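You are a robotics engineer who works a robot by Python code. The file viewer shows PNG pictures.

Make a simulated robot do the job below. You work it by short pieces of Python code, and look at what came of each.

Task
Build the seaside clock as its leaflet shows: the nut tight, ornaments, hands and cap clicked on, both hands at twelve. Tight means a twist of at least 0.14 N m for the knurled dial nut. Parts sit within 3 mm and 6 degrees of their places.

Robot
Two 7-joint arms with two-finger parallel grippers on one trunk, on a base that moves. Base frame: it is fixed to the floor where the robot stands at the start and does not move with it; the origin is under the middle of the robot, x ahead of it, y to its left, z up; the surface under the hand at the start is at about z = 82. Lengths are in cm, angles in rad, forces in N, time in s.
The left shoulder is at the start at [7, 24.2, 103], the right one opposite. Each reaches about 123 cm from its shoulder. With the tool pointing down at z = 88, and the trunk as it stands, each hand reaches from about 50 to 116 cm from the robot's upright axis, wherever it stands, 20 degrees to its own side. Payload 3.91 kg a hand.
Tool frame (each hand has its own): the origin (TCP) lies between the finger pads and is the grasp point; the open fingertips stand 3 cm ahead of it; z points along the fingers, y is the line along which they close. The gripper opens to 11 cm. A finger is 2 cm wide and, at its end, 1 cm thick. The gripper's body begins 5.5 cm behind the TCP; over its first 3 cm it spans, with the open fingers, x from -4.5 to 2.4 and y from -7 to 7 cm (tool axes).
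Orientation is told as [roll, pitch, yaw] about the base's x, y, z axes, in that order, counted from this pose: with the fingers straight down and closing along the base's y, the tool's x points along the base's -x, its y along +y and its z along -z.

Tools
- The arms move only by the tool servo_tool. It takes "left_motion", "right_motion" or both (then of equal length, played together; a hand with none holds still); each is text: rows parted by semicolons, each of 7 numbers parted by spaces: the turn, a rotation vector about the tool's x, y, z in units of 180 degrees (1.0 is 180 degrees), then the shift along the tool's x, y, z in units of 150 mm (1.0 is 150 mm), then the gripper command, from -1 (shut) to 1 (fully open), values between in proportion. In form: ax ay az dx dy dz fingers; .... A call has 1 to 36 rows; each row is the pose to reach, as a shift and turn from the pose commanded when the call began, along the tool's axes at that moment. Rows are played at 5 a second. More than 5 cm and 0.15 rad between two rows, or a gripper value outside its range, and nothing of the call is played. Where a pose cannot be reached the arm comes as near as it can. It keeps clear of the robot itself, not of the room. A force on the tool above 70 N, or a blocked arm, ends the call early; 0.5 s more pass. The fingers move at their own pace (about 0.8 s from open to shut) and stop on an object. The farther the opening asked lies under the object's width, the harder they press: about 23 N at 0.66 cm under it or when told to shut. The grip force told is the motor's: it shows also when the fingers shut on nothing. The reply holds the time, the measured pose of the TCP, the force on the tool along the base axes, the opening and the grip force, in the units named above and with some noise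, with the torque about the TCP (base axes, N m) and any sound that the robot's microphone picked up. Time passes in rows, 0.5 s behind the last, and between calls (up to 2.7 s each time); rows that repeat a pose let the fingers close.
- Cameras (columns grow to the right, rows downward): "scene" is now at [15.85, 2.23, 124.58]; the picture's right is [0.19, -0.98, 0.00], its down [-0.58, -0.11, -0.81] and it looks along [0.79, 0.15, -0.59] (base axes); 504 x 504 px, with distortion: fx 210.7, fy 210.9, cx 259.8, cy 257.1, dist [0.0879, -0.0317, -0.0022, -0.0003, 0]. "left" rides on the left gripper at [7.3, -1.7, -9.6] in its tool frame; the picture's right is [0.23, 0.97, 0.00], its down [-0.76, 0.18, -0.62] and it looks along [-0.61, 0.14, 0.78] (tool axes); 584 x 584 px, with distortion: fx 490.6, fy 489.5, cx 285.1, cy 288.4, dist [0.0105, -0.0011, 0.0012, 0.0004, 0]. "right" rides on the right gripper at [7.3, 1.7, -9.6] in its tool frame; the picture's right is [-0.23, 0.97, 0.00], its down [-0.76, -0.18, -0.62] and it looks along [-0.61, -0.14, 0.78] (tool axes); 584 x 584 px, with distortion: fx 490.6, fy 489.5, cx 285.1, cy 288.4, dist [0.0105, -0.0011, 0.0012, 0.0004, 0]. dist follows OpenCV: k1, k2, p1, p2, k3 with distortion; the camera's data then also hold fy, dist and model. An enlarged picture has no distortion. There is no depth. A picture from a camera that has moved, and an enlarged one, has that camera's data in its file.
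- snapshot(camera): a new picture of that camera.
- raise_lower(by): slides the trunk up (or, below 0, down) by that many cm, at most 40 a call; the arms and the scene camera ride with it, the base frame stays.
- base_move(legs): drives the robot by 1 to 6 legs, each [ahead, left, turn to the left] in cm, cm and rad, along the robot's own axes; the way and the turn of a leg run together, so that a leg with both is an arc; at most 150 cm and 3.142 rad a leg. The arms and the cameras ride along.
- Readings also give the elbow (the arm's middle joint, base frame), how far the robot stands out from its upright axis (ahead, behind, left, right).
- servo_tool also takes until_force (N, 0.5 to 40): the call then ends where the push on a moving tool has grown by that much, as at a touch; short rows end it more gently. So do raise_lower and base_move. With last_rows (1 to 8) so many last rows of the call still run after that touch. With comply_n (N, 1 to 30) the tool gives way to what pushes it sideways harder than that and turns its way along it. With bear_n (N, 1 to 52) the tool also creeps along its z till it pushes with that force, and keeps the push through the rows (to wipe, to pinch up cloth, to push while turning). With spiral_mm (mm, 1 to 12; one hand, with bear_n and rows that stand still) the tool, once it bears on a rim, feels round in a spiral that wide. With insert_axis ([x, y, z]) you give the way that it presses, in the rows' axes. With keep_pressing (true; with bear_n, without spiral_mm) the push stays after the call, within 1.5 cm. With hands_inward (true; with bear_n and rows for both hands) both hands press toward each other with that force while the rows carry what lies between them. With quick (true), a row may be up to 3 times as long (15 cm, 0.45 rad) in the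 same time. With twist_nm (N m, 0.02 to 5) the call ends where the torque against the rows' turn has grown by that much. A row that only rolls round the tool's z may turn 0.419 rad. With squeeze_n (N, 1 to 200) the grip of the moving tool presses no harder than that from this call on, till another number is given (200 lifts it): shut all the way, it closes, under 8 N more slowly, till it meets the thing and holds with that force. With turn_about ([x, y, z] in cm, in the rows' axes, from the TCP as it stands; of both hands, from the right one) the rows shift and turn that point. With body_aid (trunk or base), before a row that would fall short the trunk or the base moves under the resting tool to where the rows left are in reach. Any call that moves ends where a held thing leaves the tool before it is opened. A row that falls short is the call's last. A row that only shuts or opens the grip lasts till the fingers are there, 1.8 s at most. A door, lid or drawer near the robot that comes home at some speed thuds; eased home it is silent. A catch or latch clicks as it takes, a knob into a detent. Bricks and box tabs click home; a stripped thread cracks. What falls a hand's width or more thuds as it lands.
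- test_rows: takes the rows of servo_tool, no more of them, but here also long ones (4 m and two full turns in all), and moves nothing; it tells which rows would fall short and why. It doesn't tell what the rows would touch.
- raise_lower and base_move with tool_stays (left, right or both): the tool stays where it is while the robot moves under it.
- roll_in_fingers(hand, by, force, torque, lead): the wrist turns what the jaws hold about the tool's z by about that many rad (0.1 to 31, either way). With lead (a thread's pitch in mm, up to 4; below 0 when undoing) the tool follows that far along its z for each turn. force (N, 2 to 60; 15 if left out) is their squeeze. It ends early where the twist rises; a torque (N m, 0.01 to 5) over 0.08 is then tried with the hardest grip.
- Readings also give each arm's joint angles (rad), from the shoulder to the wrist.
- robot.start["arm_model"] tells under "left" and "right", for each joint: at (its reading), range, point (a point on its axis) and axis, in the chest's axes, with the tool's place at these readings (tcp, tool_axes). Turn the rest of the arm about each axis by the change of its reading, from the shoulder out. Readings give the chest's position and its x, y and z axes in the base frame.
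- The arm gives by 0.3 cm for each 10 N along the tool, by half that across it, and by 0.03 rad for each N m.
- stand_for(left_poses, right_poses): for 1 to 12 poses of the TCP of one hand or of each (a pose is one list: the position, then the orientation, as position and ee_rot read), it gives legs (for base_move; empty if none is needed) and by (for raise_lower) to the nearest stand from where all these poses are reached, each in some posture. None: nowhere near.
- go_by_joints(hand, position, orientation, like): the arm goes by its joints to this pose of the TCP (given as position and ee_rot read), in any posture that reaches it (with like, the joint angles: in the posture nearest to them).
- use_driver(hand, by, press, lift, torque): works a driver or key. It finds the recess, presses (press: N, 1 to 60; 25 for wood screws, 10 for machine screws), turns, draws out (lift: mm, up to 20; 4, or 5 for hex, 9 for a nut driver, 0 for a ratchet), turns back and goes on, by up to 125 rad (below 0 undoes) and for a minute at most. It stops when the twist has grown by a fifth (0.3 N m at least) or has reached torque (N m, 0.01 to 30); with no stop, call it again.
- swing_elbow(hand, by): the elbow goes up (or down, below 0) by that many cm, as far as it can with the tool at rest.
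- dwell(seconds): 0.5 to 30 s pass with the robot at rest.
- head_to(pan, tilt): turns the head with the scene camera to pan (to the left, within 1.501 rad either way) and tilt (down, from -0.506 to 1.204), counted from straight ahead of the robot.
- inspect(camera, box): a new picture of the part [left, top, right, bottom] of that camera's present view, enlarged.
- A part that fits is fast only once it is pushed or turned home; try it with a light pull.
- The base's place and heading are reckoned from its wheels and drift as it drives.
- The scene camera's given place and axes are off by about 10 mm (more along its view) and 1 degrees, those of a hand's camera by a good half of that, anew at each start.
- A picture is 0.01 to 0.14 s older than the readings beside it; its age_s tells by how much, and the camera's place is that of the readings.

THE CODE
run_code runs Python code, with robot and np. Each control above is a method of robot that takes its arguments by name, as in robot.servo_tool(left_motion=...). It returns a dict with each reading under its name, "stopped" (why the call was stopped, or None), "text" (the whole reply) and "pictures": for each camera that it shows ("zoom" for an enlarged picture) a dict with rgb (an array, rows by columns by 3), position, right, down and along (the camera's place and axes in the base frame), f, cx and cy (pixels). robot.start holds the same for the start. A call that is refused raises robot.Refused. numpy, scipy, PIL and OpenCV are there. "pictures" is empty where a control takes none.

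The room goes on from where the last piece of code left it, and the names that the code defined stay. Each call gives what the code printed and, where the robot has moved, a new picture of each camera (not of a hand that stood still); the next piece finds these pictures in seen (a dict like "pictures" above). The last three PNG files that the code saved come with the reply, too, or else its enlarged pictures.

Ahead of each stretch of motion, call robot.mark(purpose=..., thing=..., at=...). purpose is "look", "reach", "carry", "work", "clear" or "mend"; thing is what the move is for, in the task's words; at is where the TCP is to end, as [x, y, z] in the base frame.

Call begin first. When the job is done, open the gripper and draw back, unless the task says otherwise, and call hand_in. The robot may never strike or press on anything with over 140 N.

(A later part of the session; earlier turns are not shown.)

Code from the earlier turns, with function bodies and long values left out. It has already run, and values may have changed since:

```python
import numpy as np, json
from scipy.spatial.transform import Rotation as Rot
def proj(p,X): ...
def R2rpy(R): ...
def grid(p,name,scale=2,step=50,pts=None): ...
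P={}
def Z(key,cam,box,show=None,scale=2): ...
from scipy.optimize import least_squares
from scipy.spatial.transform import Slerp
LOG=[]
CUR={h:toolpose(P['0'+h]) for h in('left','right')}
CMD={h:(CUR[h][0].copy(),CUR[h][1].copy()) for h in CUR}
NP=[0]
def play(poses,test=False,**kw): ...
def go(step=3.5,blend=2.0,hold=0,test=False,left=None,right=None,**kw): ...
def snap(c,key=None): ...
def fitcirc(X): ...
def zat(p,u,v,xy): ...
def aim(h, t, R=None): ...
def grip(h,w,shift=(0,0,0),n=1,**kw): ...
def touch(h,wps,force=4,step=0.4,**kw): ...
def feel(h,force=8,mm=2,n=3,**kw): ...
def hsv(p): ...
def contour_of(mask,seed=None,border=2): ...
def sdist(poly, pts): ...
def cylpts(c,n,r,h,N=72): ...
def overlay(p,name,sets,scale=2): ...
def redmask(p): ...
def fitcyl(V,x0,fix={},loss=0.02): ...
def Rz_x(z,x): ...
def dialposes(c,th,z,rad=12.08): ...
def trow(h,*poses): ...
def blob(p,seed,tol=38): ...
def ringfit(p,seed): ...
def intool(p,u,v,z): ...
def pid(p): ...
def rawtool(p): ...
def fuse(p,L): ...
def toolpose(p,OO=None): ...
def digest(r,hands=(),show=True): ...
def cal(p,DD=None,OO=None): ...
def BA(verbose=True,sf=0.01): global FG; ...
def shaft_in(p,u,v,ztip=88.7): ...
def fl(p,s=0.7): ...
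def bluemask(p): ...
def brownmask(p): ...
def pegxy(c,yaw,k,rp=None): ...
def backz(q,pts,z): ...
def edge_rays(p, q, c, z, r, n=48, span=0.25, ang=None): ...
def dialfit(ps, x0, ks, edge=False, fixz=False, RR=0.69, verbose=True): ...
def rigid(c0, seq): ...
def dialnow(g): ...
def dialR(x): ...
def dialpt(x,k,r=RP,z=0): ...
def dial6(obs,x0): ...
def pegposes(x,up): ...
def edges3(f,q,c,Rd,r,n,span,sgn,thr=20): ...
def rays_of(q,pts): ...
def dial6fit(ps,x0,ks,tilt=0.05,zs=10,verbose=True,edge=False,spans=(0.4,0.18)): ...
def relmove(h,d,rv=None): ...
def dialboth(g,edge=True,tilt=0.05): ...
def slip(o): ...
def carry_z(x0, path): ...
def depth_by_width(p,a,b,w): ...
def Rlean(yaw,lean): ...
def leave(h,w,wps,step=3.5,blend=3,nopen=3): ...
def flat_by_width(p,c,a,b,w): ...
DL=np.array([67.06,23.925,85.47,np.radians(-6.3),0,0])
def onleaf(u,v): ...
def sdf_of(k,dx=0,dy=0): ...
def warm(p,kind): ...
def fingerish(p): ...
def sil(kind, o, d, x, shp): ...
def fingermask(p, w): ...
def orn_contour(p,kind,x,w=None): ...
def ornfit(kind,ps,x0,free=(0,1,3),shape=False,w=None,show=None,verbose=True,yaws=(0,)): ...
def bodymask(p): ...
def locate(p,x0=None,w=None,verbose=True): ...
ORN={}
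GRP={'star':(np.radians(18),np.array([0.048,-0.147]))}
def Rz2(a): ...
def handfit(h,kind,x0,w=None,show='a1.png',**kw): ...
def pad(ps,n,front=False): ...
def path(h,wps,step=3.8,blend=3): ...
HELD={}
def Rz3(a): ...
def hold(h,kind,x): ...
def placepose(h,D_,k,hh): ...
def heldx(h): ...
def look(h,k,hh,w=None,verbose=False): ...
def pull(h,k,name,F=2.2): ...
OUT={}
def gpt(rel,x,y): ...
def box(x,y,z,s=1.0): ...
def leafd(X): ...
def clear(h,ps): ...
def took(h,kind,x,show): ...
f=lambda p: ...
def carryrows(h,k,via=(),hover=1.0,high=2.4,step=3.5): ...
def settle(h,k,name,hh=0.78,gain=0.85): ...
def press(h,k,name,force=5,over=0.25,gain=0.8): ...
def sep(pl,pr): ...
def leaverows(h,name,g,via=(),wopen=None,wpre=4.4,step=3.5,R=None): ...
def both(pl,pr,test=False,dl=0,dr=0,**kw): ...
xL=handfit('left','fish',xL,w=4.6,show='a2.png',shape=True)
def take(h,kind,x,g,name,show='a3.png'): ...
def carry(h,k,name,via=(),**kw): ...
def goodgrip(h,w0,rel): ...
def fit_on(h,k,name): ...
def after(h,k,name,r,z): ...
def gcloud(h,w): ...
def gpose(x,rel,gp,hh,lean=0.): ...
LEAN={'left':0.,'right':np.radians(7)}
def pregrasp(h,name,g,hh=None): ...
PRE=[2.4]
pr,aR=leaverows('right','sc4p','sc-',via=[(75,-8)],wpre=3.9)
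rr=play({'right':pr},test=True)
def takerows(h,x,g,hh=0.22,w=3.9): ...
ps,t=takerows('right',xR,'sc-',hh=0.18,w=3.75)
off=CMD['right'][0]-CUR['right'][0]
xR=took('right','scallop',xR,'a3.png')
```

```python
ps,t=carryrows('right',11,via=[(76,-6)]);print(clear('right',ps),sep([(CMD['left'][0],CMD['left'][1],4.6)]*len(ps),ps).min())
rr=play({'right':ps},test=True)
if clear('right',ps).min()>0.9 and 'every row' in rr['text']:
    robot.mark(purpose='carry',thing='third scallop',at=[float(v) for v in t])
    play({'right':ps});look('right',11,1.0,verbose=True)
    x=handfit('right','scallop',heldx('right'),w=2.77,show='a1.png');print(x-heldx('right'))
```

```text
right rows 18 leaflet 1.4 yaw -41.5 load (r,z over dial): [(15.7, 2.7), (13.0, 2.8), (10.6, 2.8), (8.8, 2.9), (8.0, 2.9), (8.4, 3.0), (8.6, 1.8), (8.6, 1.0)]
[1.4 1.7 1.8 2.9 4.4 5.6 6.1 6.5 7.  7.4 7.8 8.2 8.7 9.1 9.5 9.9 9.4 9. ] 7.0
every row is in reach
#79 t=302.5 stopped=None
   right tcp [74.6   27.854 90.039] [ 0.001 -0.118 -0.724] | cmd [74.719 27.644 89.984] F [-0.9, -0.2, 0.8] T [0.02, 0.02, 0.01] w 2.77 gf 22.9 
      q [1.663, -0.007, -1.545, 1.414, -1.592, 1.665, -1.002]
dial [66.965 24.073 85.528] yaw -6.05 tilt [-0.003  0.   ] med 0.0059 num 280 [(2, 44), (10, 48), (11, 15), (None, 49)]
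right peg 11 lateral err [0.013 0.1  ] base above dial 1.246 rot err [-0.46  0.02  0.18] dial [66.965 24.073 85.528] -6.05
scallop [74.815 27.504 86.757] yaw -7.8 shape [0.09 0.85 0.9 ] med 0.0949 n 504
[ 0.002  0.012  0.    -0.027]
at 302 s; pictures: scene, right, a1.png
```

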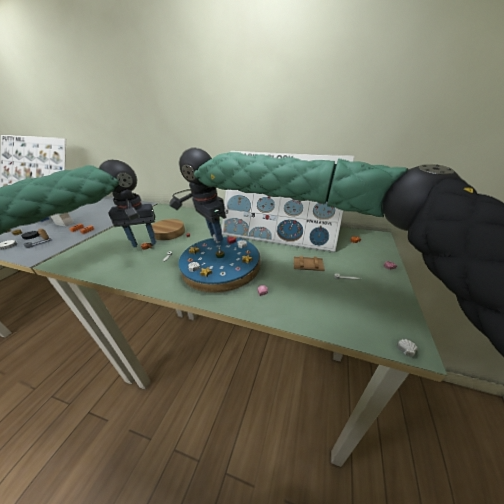

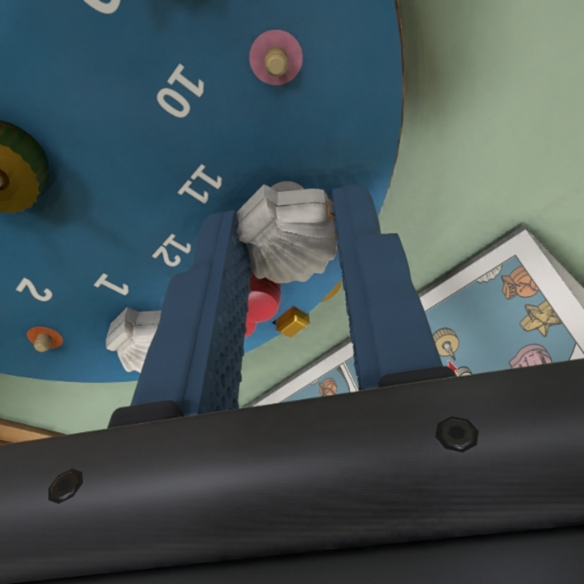

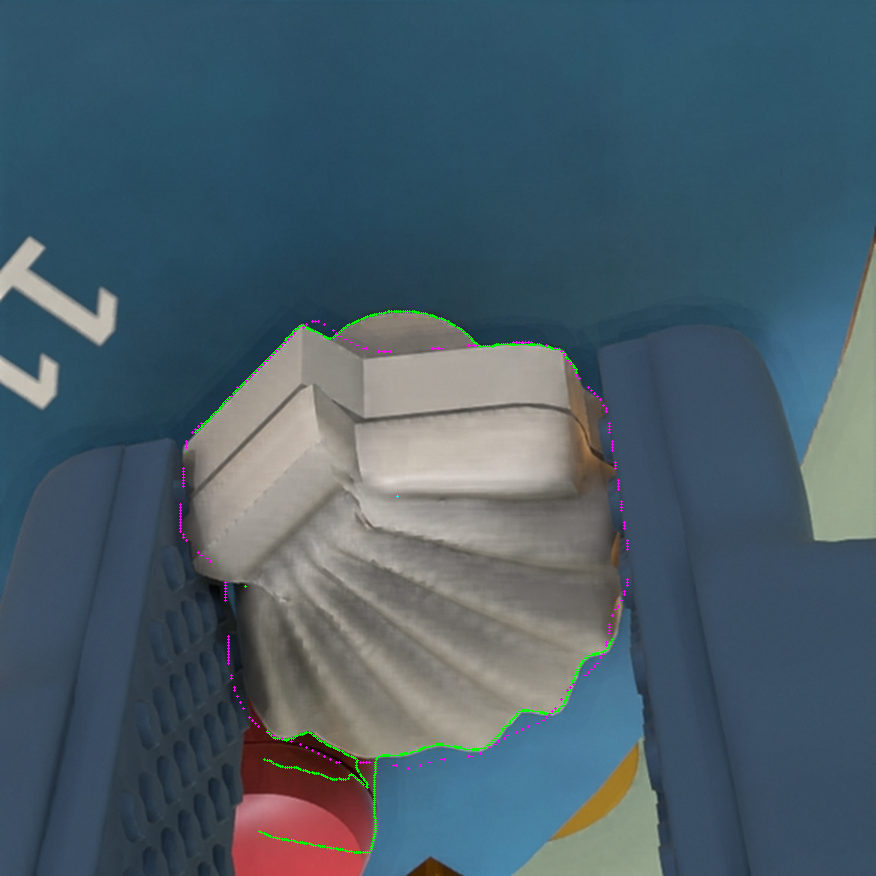

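```python
def fit_on(h,k,name):
    e,R=look(h,k,0.78)
    if np.linalg.norm(e[:2])>0.09 or e[2]<-0.25: settle(h,k,name)
    r,z,l=press(h,k,name)
    return after(h,k,name,r,z)
ok=fit_on('right',11,'scallop on peg 11');print(ok)
if ok:
    LEAN['right']=0.;PRE[0]=1.1
    pr,aR=leaverows('right','sc2','sc-',via=[(73,19,0.8),(62,3)])
    play({'right':pr},test=True)
```

```text
right peg 11 lateral err [0.012 0.1  ] base above dial 1.246 rot err [-0.46  0.02  0.18] dial [66.965 24.073 85.528] -6.05
right peg 11 lateral err [0.012 0.1  ] base above dial 1.246 rot err [-0.46  0.02  0.18] dial [66.965 24.073 85.528] -6.05
#80 t=303.3 stopped=None
   right tcp [74.601 27.864 89.472] [ 0.    -0.116 -0.723] | cmd [74.729 27.729 89.519] F [-0.4, 1.1, 0.0] T [-0.06, 0.01, 0.01] w 2.77 gf 22.5 
      q [1.658, -0.009, -1.55, 1.412, -1.595, 1.662, -1.002]
right peg 11 lateral err [-0.009  0.01 ] base above dial 0.688 rot err [-0.44  0.    0.15] dial [66.942 23.993 85.526] -6.04
#81 t=305.2 stopped=stopped in row 7 (right hand): the force on the tool changed by as much as was asked; the 
    heard: snap
   right tcp [74.737 27.768 88.825] [ 0.    -0.118 -0.724] | cmd [74.722 27.737 88.58 ] F [-0.9, -0.2, 2.1] T [0.0, 0.0, -0.04] w 2.76 gf 22.5 
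      q [1.651, -0.009, -1.555, 1.408, -1.6, 1.655, -1.004]
right peg 11 lateral err [ 0.053 -0.001] base above dial 0.049 rot err [-0.41 -0.01 -0.12] dial [67.121 23.934 85.508] -6.39
#82 t=305.9 stopped=None
   right tcp [74.754 27.816 88.873] [-0.001 -0.117 -0.724] | cmd [74.865 27.633 89.054] F [-0.1, 0.5, -1.4] T [-0.05, 0.0, -0.02] w 2.76 gf 22.8 
      q [1.653, -0.009, -1.553, 1.408, -1.6, 1.656, -1.004]
right peg 11 lateral err [ 0.046 -0.004] base above dial 0.052 rot err [-0.4  -0.15  0.02] dial [67.145 23.958 85.544] -6.24
True
right rows 23 leaflet 8.3 yaw -35.3 tips (r,z over dial): [(8.6, 0.6), (8.6, 0.6), (8.6, 1.4), (8.4, 2.9), (7.2, 3.5), (6.9, 3.8), (7.8, 3.9), (9.2, 3.8), (11.4, 3.7), (14.0, 3.5), (17.0, 3.4)]
every row is in reach
at 306 s; pictures: scene, right
```

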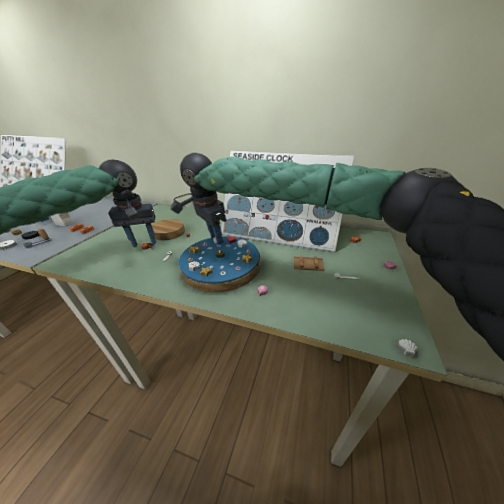

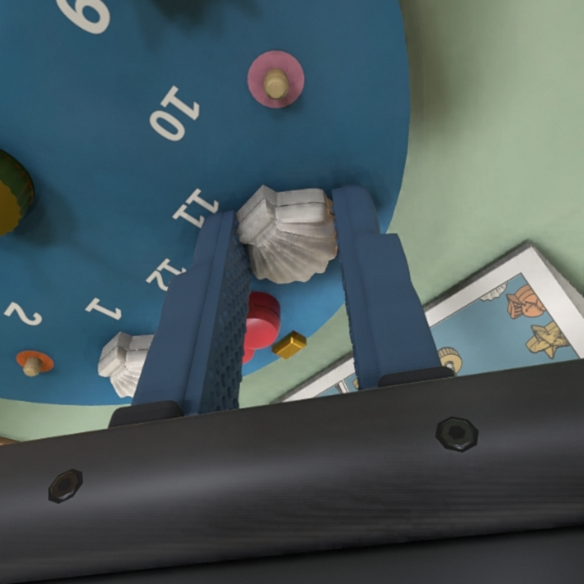

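```python
robot.mark(purpose='reach',thing='fourth scallop',at=[float(v) for v in aR])
r=play({'right':pr})
xR=handfit('right','scallop',ORN['sc2'][1],w=4.4,show='a3.png',yaws=(-.15,0,.15))
```

```text
#83 t=311.8 stopped=None
   right tcp [ 47.17  -20.866  85.881] [-0.001 -0.    -0.614] | cmd [ 47.312 -21.271  86.281] F [-0.4, 0.4, 0.3] T [0.03, 0.03, 0.01] w 4.35 gf 0.1 
      q [1.56, 1.07, -1.475, 2.51, -1.51, 1.625, -1.086]
scallop [ 47.21  -21.157  82.   ] yaw -0.4 shape [0.09 0.85 0.9 ] med 0.0282 n 604
at 312 s; pictures: scene, right, a3.png
```

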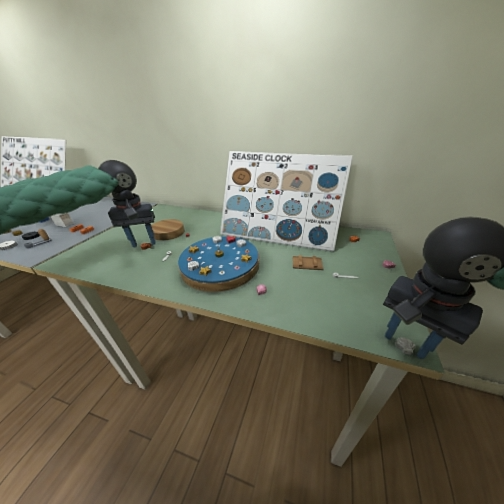

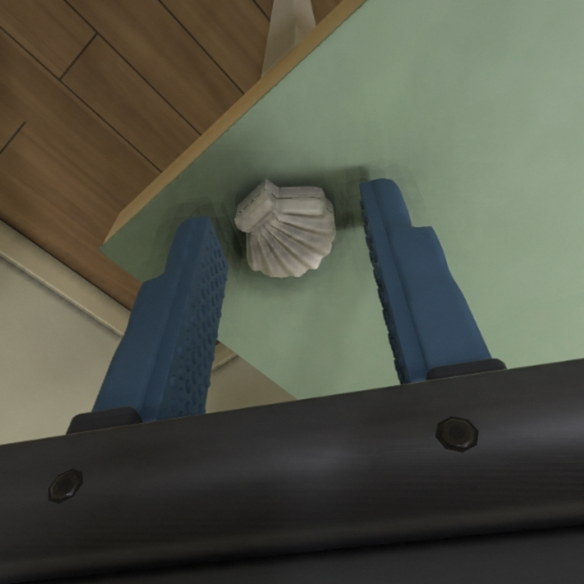

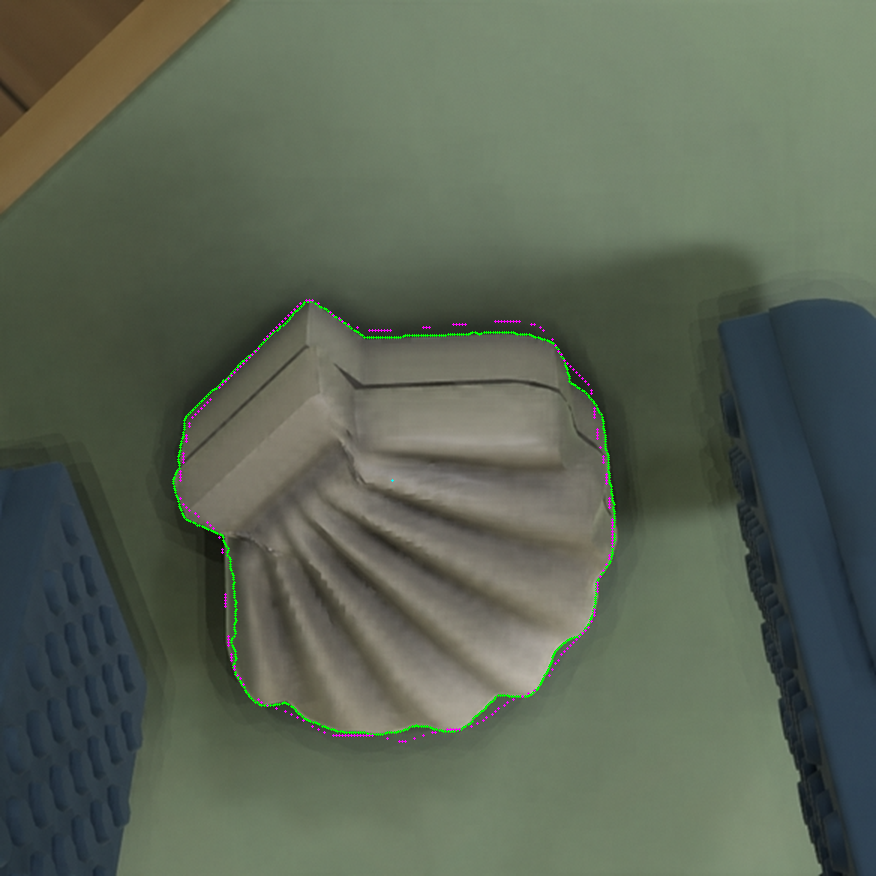

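```python
xR=take('right','scallop',xR,'sc-','fourth scallop')
if goodgrip('right',2.75,36): carry('right',5,'fourth scallop')
```

```text
right take sc- shift [ 0.13 -0.23 -0.66] turn -1.2
#84 t=313.4 stopped=None
   right tcp [ 47.282 -21.121  85.395] [ 0.001 -0.006 -0.642] | cmd [ 47.447 -21.502  85.62 ] F [0.1, -0.1, -0.5] T [-0.02, 0.03, -0.02] w 2.77 gf 22.7 
      q [1.552, 1.077, -1.48, 2.512, -1.529, 1.621, -1.066]
scallop [ 47.244 -21.258  82.   ] yaw -1.4 shape [0.09 0.85 0.9 ] med 0.0191 n 363
right holds scallop [-0.031 -0.137  3.395] 35.4
right rows 17 leaflet 21.8 yaw -41.7 load (r,z over dial): [(14.5, 2.7), (11.5, 2.8), (9.1, 3.0), (8.6, 1.8), (8.6, 1.0)]
every row is in reach
#85 t=318.0 stopped=None
   right tcp [59.247 20.54  89.976] [ 0.     0.002 -0.719] | cmd [59.4   20.221 90.09 ] F [0.4, 0.6, 0.0] T [0.04, 0.0, 0.01] w 2.77 gf 23.1 
      q [1.635, 0.173, -1.499, 1.862, -1.494, 1.627, -0.728]
dial [67.145 23.996 85.414] yaw -6.19 tilt [-0. -0.] med 0.0068 num 104 [(4, 48), (None, 27)]
right peg 5 lateral err [0.08  0.119] base above dial 1.166 rot err [-0.25 -0.37 -0.36] dial [67.145 23.996 85.414] -6.19
at 318 s; pictures: scene, right, a3.png
```

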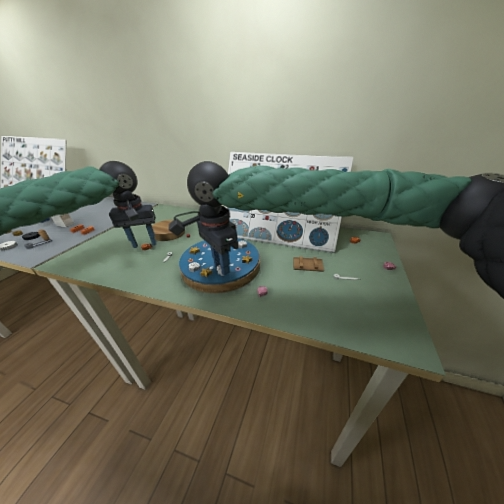

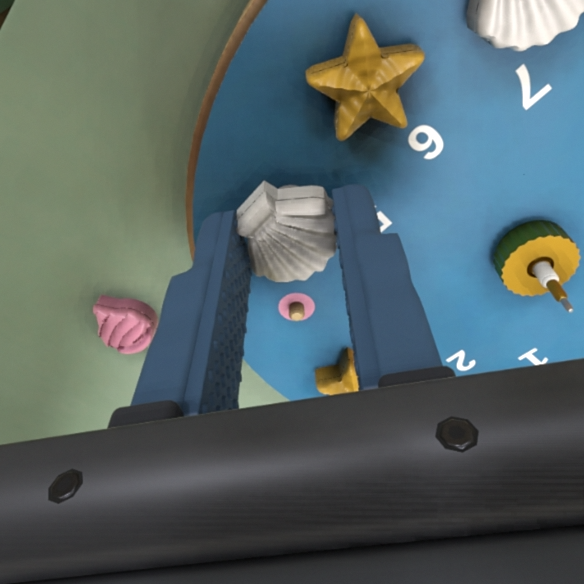

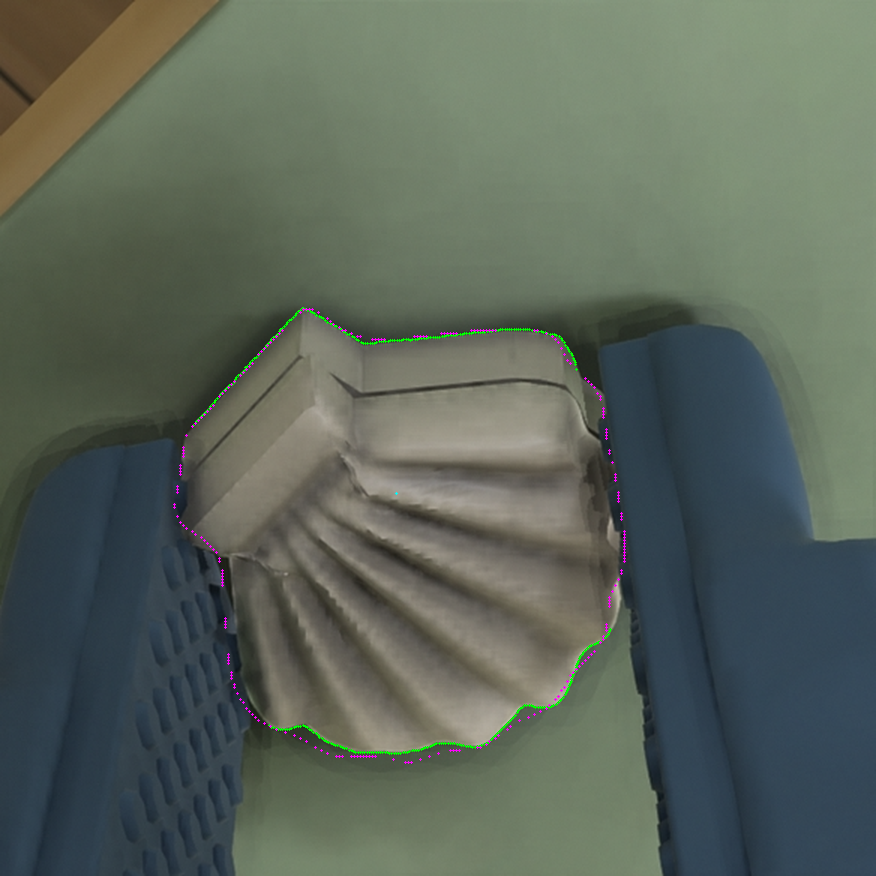

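```python
p=Z('r_c1','right',[60,260,190,390]);xc=ornfit('conch',[p],ORN['conch1'][1],w=2.77,show='a1.png',yaws=(-.2,0,.2))
ok=fit_on('right',5,'scallop on peg 5');print(ok)
o=OUT['conch'];m=o[:,1]>-0.6
s=least_squares(lambda c:np.linalg.norm(o[m]-c[:2],axis=1)-c[2],[0,.2,1.3]);print(s.x)
GRP['conch']=(np.radians(-52),s.x[:2])
if ok:
    pr,aR=leaverows('right','conch1','conch',wpre=4.2);print(np.round([p[0] for p in pr],1))
    play({'right':pr},test=True)
```

```text
conch [57.514  9.52  82.   ] yaw -109.0 shape [0.09 0.85 0.9 ] med 0.0146 n 564
right peg 5 lateral err [0.08  0.119] base above dial 1.166 rot err [-0.25 -0.37 -0.36] dial [67.145 23.996 85.414] -6.19
right peg 5 lateral err [0.08  0.119] base above dial 1.166 rot err [-0.25 -0.37 -0.36] dial [67.145 23.996 85.414] -6.19
#86 t=318.5 stopped=None
   right tcp [59.42  20.5   89.748] [-0.001  0.002 -0.718] | cmd [59.468 20.322 89.704] F [-0.9, -0.1, 0.2] T [0.0, 0.0, -0.01] w 2.77 gf 23.5 
      q [1.632, 0.173, -1.503, 1.861, -1.499, 1.625, -0.731]
right peg 5 lateral err [-0.068  0.158] base above dial 0.834 rot err [-0.23 -0.39 -0.36] dial [67.163 24.007 85.515] -6.11
#87 t=320.4 stopped=stopped in row 7 (right hand): the force on the tool changed by as much as was asked; the 
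    heard: snap
   right tcp [59.233 20.64  89.01 ] [ 0.     0.002 -0.718] | cmd [59.414 20.449 88.62 ] F [0.3, 1.2, 1.2] T [-0.01, 0.0, -0.01] w 2.76 gf 23.1 
      q [1.623, 0.171, -1.51, 1.866, -1.51, 1.616, -0.726]
right peg 5 lateral err [ 0.026 -0.011] base above dial 0.028 rot err [-0.29 -0.37 -0.44] dial [67.078 23.96  85.584] -6.21
#88 t=321.1 stopped=None
   right tcp [59.304 20.643 88.934] [-0.001  0.002 -0.718] | cmd [59.281 20.462 89.117] F [0.4, 0.6, -0.9] T [0.0, 0.02, 0.04] w 2.76 gf 22.8 
      q [1.625, 0.171, -1.51, 1.864, -1.508, 1.618, -0.728]
right peg 5 lateral err [ 0.027 -0.016] base above dial 0.035 rot err [-0.27 -0.4  -0.3 ] dial [67.142 23.979 85.5  ] -6.07
True
[0.002 0.189 1.315]
right rows 23 leaflet 18.0 yaw -161.5 tips (r,z over dial): [(8.5, 0.6), (8.5, 0.6), (8.5, 1.5), (8.6, 3.0), (8.9, 3.1), (9.3, 2.9), (9.7, 2.7), (10.2, 2.6), (10.7, 2.4), (11.2, 2.2), (11.7, 2.0), (12.3, 1.9), (12.8, 1.7), (13.4, 1.5), (14.0, 1.3), (14.6, 1.2), (15.1, 1.0), (15.7, 0.8), (16.3, 0.7), (17.0, 0.5), (17.5, 0.1), (17.6, -1.4), (17.6, -2.2)]
[[59.3 20.5 89.1]
 [59.3 20.5 89.1]
 [59.3 20.5 89.9]
 [59.3 20.4 91.5]
 [59.2 19.8 91.6]
 [59.1 19.2 91.4]
 [59.  18.5 91.2]
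 [58.9 17.8 91. ]
 [58.8 17.1 90.9]
 [58.7 16.5 90.7]
 [58.6 15.8 90.5]
 [58.5 15.1 90.3]
 [58.4 14.5 90.2]
 [58.3 13.8 90. ]
 [58.2 13.1 89.8]
 [58.1 12.5 89.6]
 [58.  11.8 89.5]
 [57.9 11.1 89.3]
 [57.8 10.4 89.1]
 [57.7  9.8 89. ]
 [57.6  9.2 88.6]
 [57.6  9.1 87.1]
 [57.6  9.1 86.3]]
every row is in reach
at 321 s; pictures: scene, right, a1.png
```

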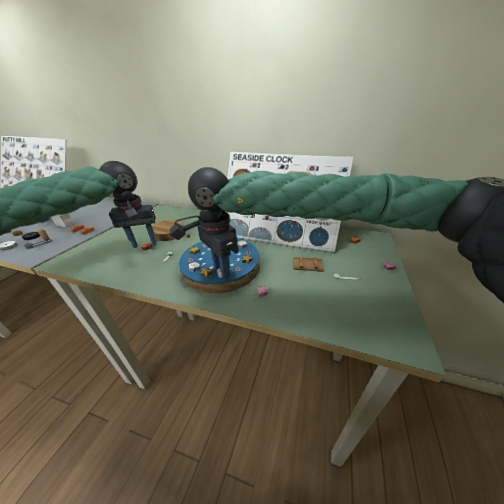

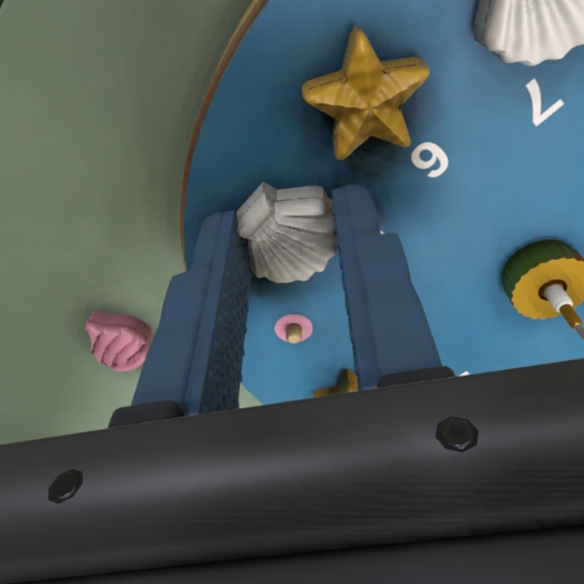

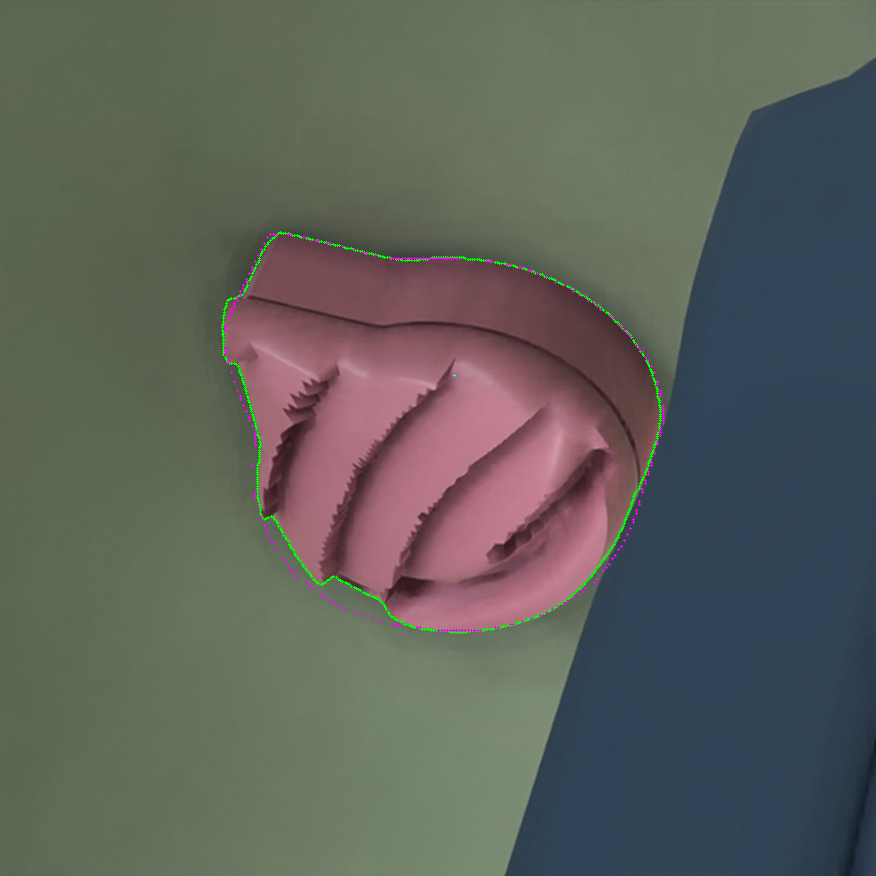

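```python
robot.mark(purpose='reach',thing='conch',at=[float(v) for v in aR])
r=play({'right':pr})
xR=handfit('right','conch',xc,w=4.2,show='a3.png',yaws=(-.15,0,.15))
xL=handfit('left','fish',xL,w=4.6,show=None)
```

```text
#89 t=326.8 stopped=None
   right tcp [57.485  9.4   86.317] [ 0.004  0.002 -2.82 ] | cmd [57.616  9.12  86.283] F [0.2, 1.0, 0.2] T [0.01, 0.01, 0.01] w 4.11 gf 0.0 
      q [1.651, 0.382, -1.587, 2.066, -1.511, 1.548, 1.361]
conch [57.518  9.426 82.   ] yaw -108.9 shape [0.09 0.85 0.9 ] med 0.0138 n 537
fish [72.307 52.492 82.   ] yaw 30.1 shape [0.112 0.986 0.752] med 0.0135 n 623
at 327 s; pictures: scene, right, a3.png
```

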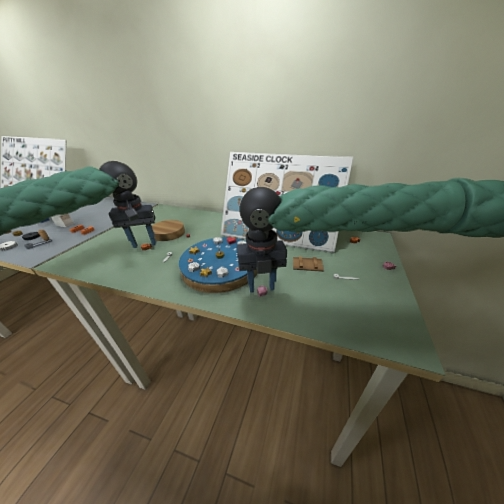

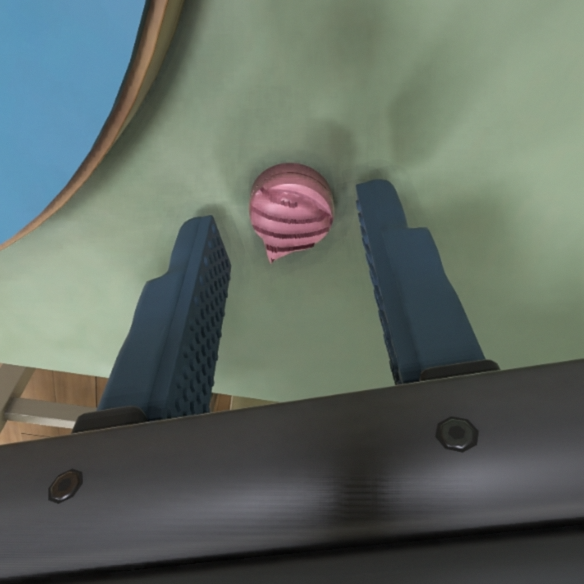

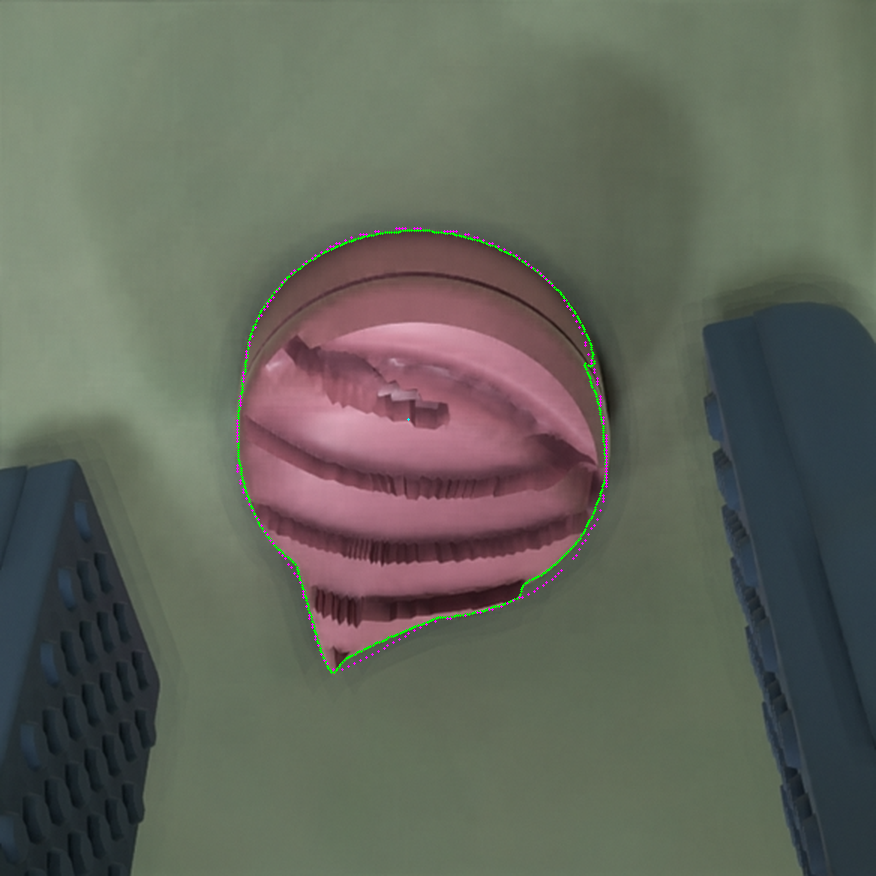

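```python
pl,tL=takerows('left',xL,'fish',w=4.0);pr,tR=takerows('right',xR,'conch',w=3.6)
n=max(len(pl),len(pr));f=lambda p:pad(p[:-1],n-1)+p[-1:]*2
robot.mark(purpose='reach',thing='conch and fish',at=[float(v) for v in tR])
r=play({'left':f(pl),'right':f(pr)})
xL=took('left','fish',xL,'a2.png');xR=took('right','conch',xR,'a3.png')
ps,t=carryrows('right',10,via=[(71,16,0.3),(74.5,24,0.3)]);print(clear('right',ps),sep([(CMD['left'][0],CMD['left'][1],3.)]*len(ps),ps).min())
rr=play({'right':ps},test=True)
```

```text
left take fish shift [ 0.05 -0.19 -1.  ] turn 2.0
right take conch shift [ 0.21 -0.04 -1.1 ] turn 0.7
#90 t=328.2 stopped=None
   left tcp [72.295 52.628 85.156] [-0.002  0.004  0.525] | cmd [72.131 52.191 84.994] F [-0.2, -0.3, 0.6] T [0.02, 0.02, 0.02] w 2.95 gf 22.7 
      q [1.454, 1.264, -1.384, 1.808, 1.55, -1.648, 1.065]
   right tcp [57.623  9.317 85.027] [ 0.004 -0.    -2.811] | cmd [57.826  9.083 85.186] F [-0.6, 0.4, 0.4] T [-0.02, -0.02, 0.02] w 2.53 gf 22.7 
      q [1.637, 0.38, -1.597, 2.063, -1.527, 1.541, 1.351]
fish [72.271 52.525 82.   ] yaw 30.1 shape [0.112 0.986 0.752] med 0.0127 n 345
left holds fish [ 0.058 -0.071  3.157] 0.0
conch [57.522  9.407 82.   ] yaw -107.9 shape [0.09 0.85 0.9 ] med 0.015 n 369
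right holds conch [-0.066 -0.131  3.027] 53.2
right rows 19 leaflet 9.6 yaw -59.5 load (r,z over dial): [(16.6, 1.0), (14.9, 1.4), (13.2, 1.6), (11.7, 1.8), (10.4, 2.1), (9.3, 2.3), (8.7, 2.5), (8.0, 2.7), (7.0, 2.7), (6.5, 2.7), (6.6, 2.7), (6.9, 2.7), (6.9, 2.8), (7.4, 2.9), (8.3, 3.0), (8.6, 1.8), (8.6, 1.0)]
[17.7 18.6 18.9 17.7 16.7 15.7 14.9 13.9 12.5 11.4 10.9 10.4  9.8  9.6
 10.3 11.1 11.8 11.4 11. ] 4.6
every row is in reach
at 328 s; pictures: scene, right, left, a2.png, a3.png
```

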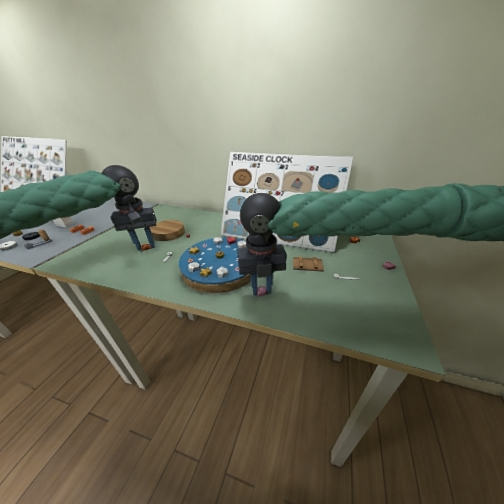

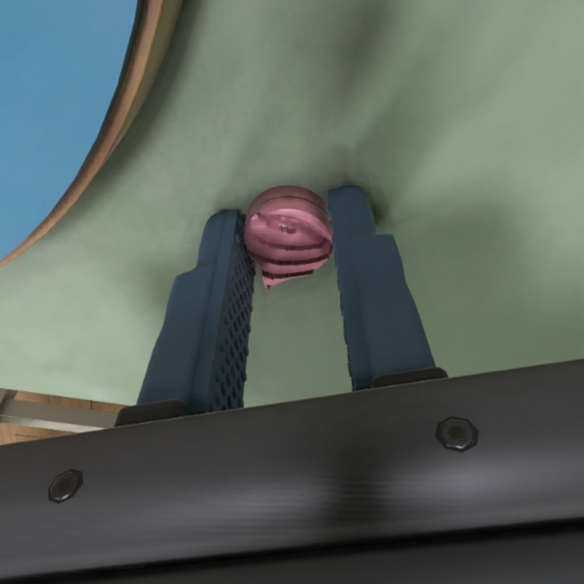

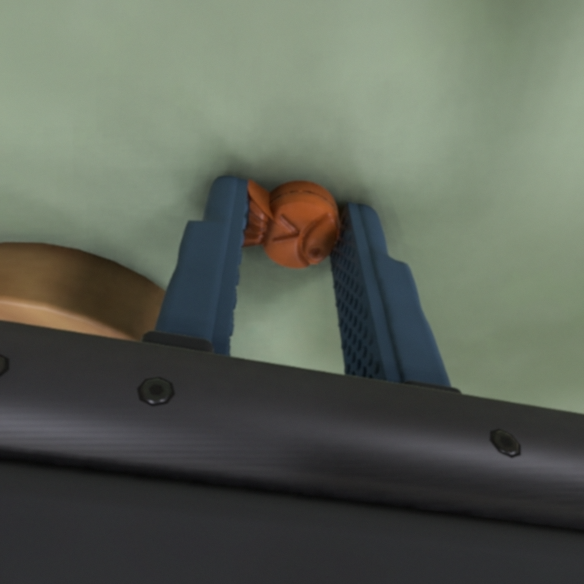

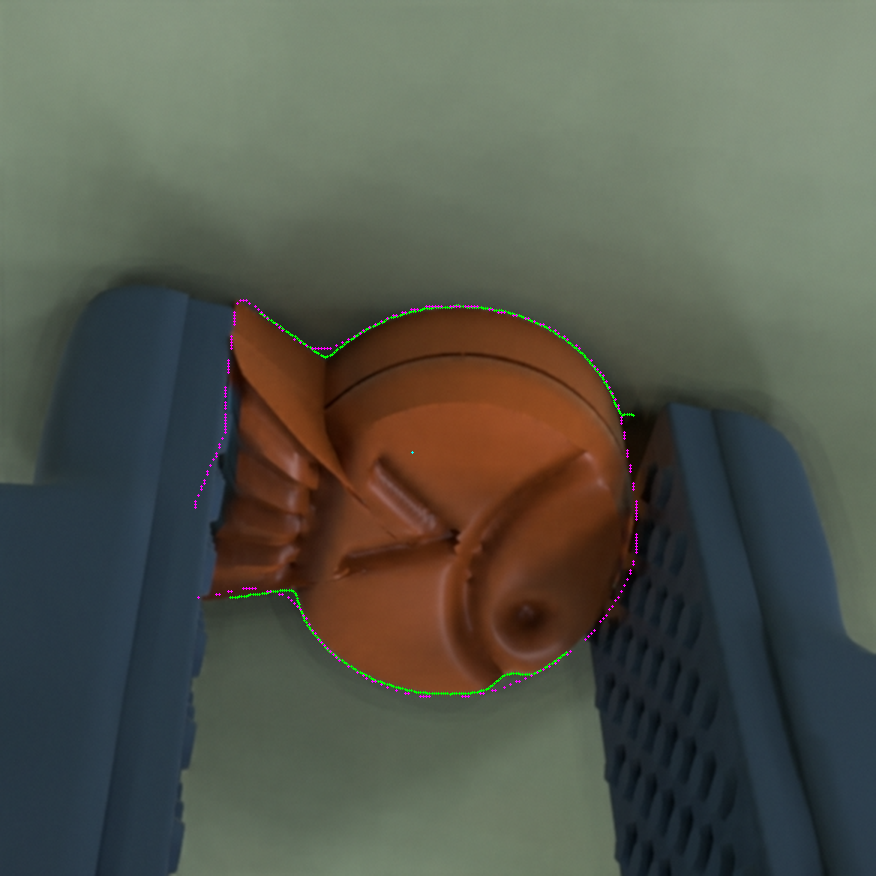

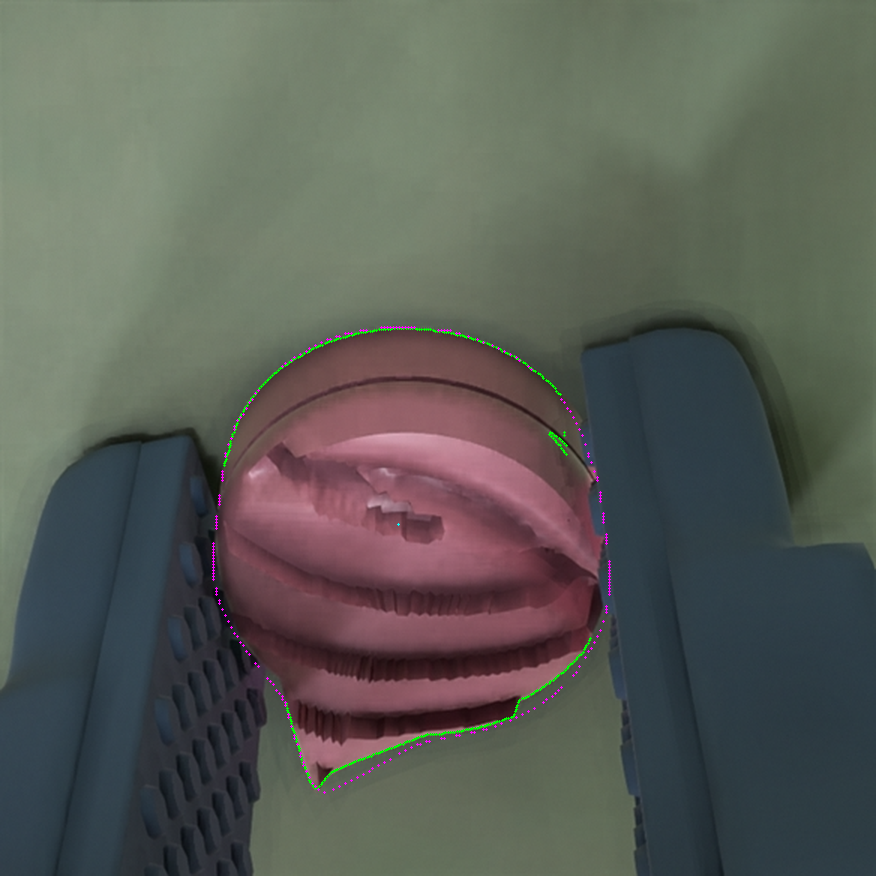

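```python
for key,kind,x,w in(('r89_o','conch',xR,4.2),('r90_o','conch',xR,2.53),('l89_o','fish',xL,4.6),('l90_o','fish',xL,2.95)):
    print(key,end=' ');ornfit(kind,[P[key]],x,free=(0,1,2,3),w=w)
print([(l['right_position'],l['left_position']) for l in LOG[-2:]],rawtool(P['90right'])[0],rawtool(P['r90_o'])[0])
def carryrows(h,k,via=(),hover=1.0,high=2.4,step=3.5,lift=5.6):
    t,R=placepose(h,DL,k,hover);a,Ra=aim(h,t,R);c=CMD[h][0];zt=a[2]+high-hover
    wp=[(np.r_[c[:2],min(zt,c[2]+lift)],None,0)]+[(np.r_[v[:2],zt+(v[2] if len(v)>2 else 0)],None,0) for v in via]+[(np.r_[a[:2],zt+0.6],None,0),(a,None,0)]
    pts=np.array([w[0] for w in wp]);s=np.r_[0,np.cumsum(np.linalg.norm(np.diff(pts[:-1],axis=0),axis=1))];s=np.r_[s/s[-1],1]
    sl=Slerp([0,1],Rot.from_matrix([CMD[h][1],Ra]))
    wp=[(w[0],sl([u]).as_matrix()[0],0) for w,u in zip(wp,s)]
    ps=path(h,wp,step=step,blend=2.5)
    low=[(p[0]-(a-t)+p[1]@HELD[h]['p']) for p in ps]
    print(h,'rows',len(ps),'leaflet',clear(h,ps).min(),'yaw',np.degrees(R2rpy(R)[2]).round(1),'load (r,z over dial):',[(round(float(np.linalg.norm(l[:2]-DL[:2])),1),round(float(l[2]-DL[2]),1)) for l in low if np.linalg.norm(l[:2]-DL[:2])<17])
    return ps,t
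carry('right',10,'conch',via=[(71,16,0.3),(74.5,24,0.3)])
x=handfit('right','conch',heldx('right'),w=2.53,show='a1.png');print(x-heldx('right'))
```

```text
r89_o conch [57.446  9.423 81.86 ] yaw -109.2 shape [0.09 0.85 0.9 ] med 0.0112 n 537
r90_o conch [57.414  9.402 81.791] yaw -109.2 shape [0.09 0.85 0.9 ] med 0.0114 n 369
l89_o fish [72.308 52.493 81.999] yaw 30.1 shape [0.112 0.986 0.752] med 0.0134 n 623
l90_o fish [72.314 52.573 81.887] yaw 30.2 shape [0.112 0.986 0.752] med 0.0078 n 345
[([57.54, 9.34, 86.41], [72.3, 52.76, 86.27]), ([57.59, 9.28, 85.06], [72.3, 52.65, 85.21])] [57.657  9.354 84.994] [57.657  9.354 84.994]
right rows 19 leaflet 9.6 yaw -59.5 load (r,z over dial): [(16.9, 1.7), (15.4, 2.2), (13.6, 2.3), (12.0, 2.4), (10.6, 2.5), (9.5, 2.6), (8.7, 2.6), (8.1, 2.7), (7.1, 2.7), (6.5, 2.7), (6.5, 2.7), (6.9, 2.7), (6.9, 2.8), (7.4, 2.9), (8.3, 3.0), (8.6, 1.8), (8.6, 1.0)]
every row is in reach
#91 t=332.4 stopped=None
   right tcp [72.371 30.984 89.532] [ 0.011 -0.005 -1.034] | cmd [72.422 30.739 89.656] F [0.4, 0.2, -0.5] T [0.02, -0.01, -0.03] w 2.53 gf 23.4 
      q [1.637, -0.037, -1.527, 1.398, -1.532, 1.613, -0.67]
dial [67.117 23.933 85.516] yaw -6.33 tilt [-0.002  0.   ] med 0.0033 num 171 [(8, 20), (None, 26)]
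right peg 10 lateral err [-0.091  0.004] base above dial 1.007 rot err [-0.12  0.47 -0.27] dial [67.117 23.933 85.516] -6.33
conch [72.315 30.879 86.505] yaw -6.0 shape [0.09 0.85 0.9 ] med 0.0126 n 349
[-0.014  0.014  0.     0.002]
at 332 s; pictures: scene, right, a1.png
```

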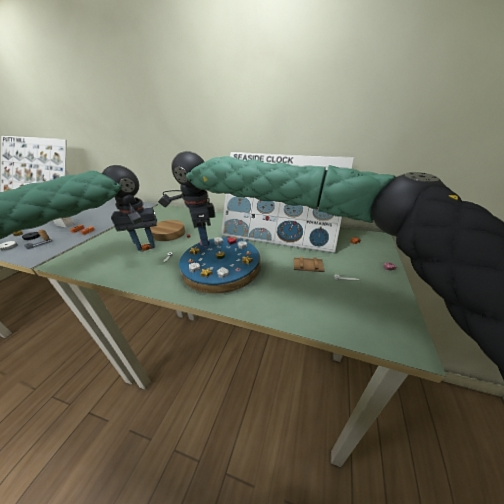

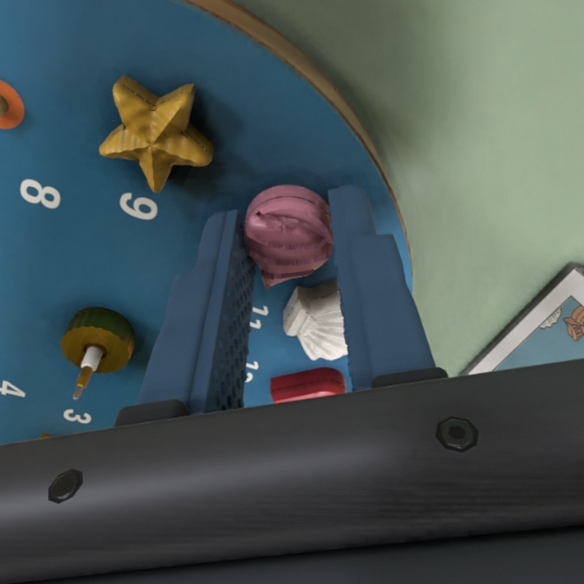

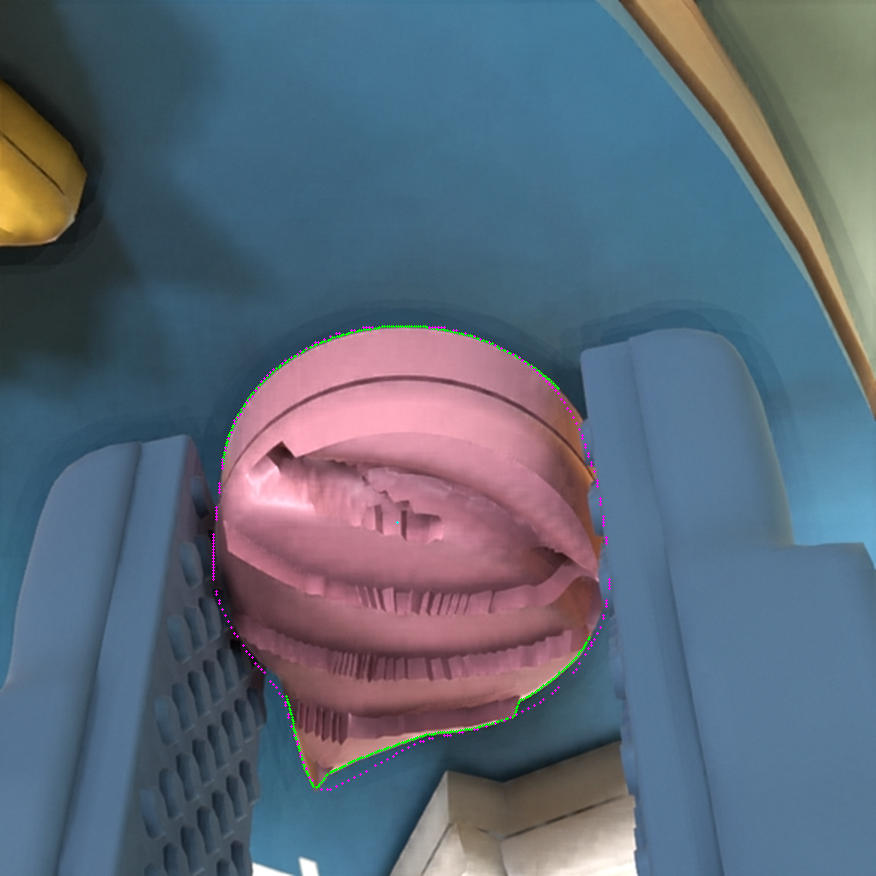

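```python
x=handfit('right','conch',heldx('right')+[0,0,-0.1,0],w=2.53,show=None);x[3]-=np.radians(0.6);hold('right','conch',x)
ok=fit_on('right',10,'conch on peg 10');print(ok)
```

```text
conch [72.328 30.829 86.405] yaw -6.8 shape [0.09 0.85 0.9 ] med 0.0117 n 349
right holds conch [-0.096 -0.152  3.126] 51.8
right peg 10 lateral err [-0.118  0.042] base above dial 0.906 rot err [-0.13  0.01  1.03] dial [67.117 23.933 85.516] -6.33
right peg 10 lateral err [-0.118  0.042] base above dial 0.906 rot err [-0.13  0.01  1.03] dial [67.117 23.933 85.516] -6.33
#92 t=332.9 stopped=None
   right tcp [72.22  31.027 89.35 ] [ 0.011 -0.005 -1.017] | cmd [72.322 30.775 89.53 ] F [0.8, 0.2, -0.1] T [0.02, 0.0, 0.01] w 2.53 gf 22.9 
      q [1.635, -0.037, -1.529, 1.4, -1.532, 1.611, -0.686]
right peg 10 lateral err [-0.023  0.071] base above dial 0.74 rot err [-0.1  -0.02  0.07] dial [67.064 24.007 85.493] -6.33
#93 t=335.1 stopped=stopped in row 8 (right hand): the force on the tool changed by as much as was asked; the 
    heard: snap
   right tcp [72.268 31.052 88.595] [ 0.01  -0.003 -1.017] | cmd [72.304 30.832 88.54 ] F [-0.5, 0.4, 0.3] T [0.07, 0.08, -0.01] w 2.53 gf 23.5 
      q [1.628, -0.037, -1.532, 1.4, -1.536, 1.606, -0.684]
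right peg 10 lateral err [0.011 0.002] base above dial 0.004 rot err [-0.11 -0.17 -0.05] dial [67.127 23.978 85.469] -6.47
#94 t=335.8 stopped=None
   right tcp [72.164 31.024 88.657] [ 0.01  -0.003 -1.017] | cmd [72.369 30.8   88.894] F [0.6, 0.9, -2.2] T [0.04, 0.06, 0.02] w 2.53 gf 23.0 
      q [1.628, -0.035, -1.532, 1.405, -1.538, 1.606, -0.684]
right peg 10 lateral err [ 0.007 -0.002] base above dial 0.009 rot err [-0.05 -0.21  0.01] dial [67.031 23.947 85.508] -6.41
True
at 336 s; pictures: scene, right, 542_zoom.png
```

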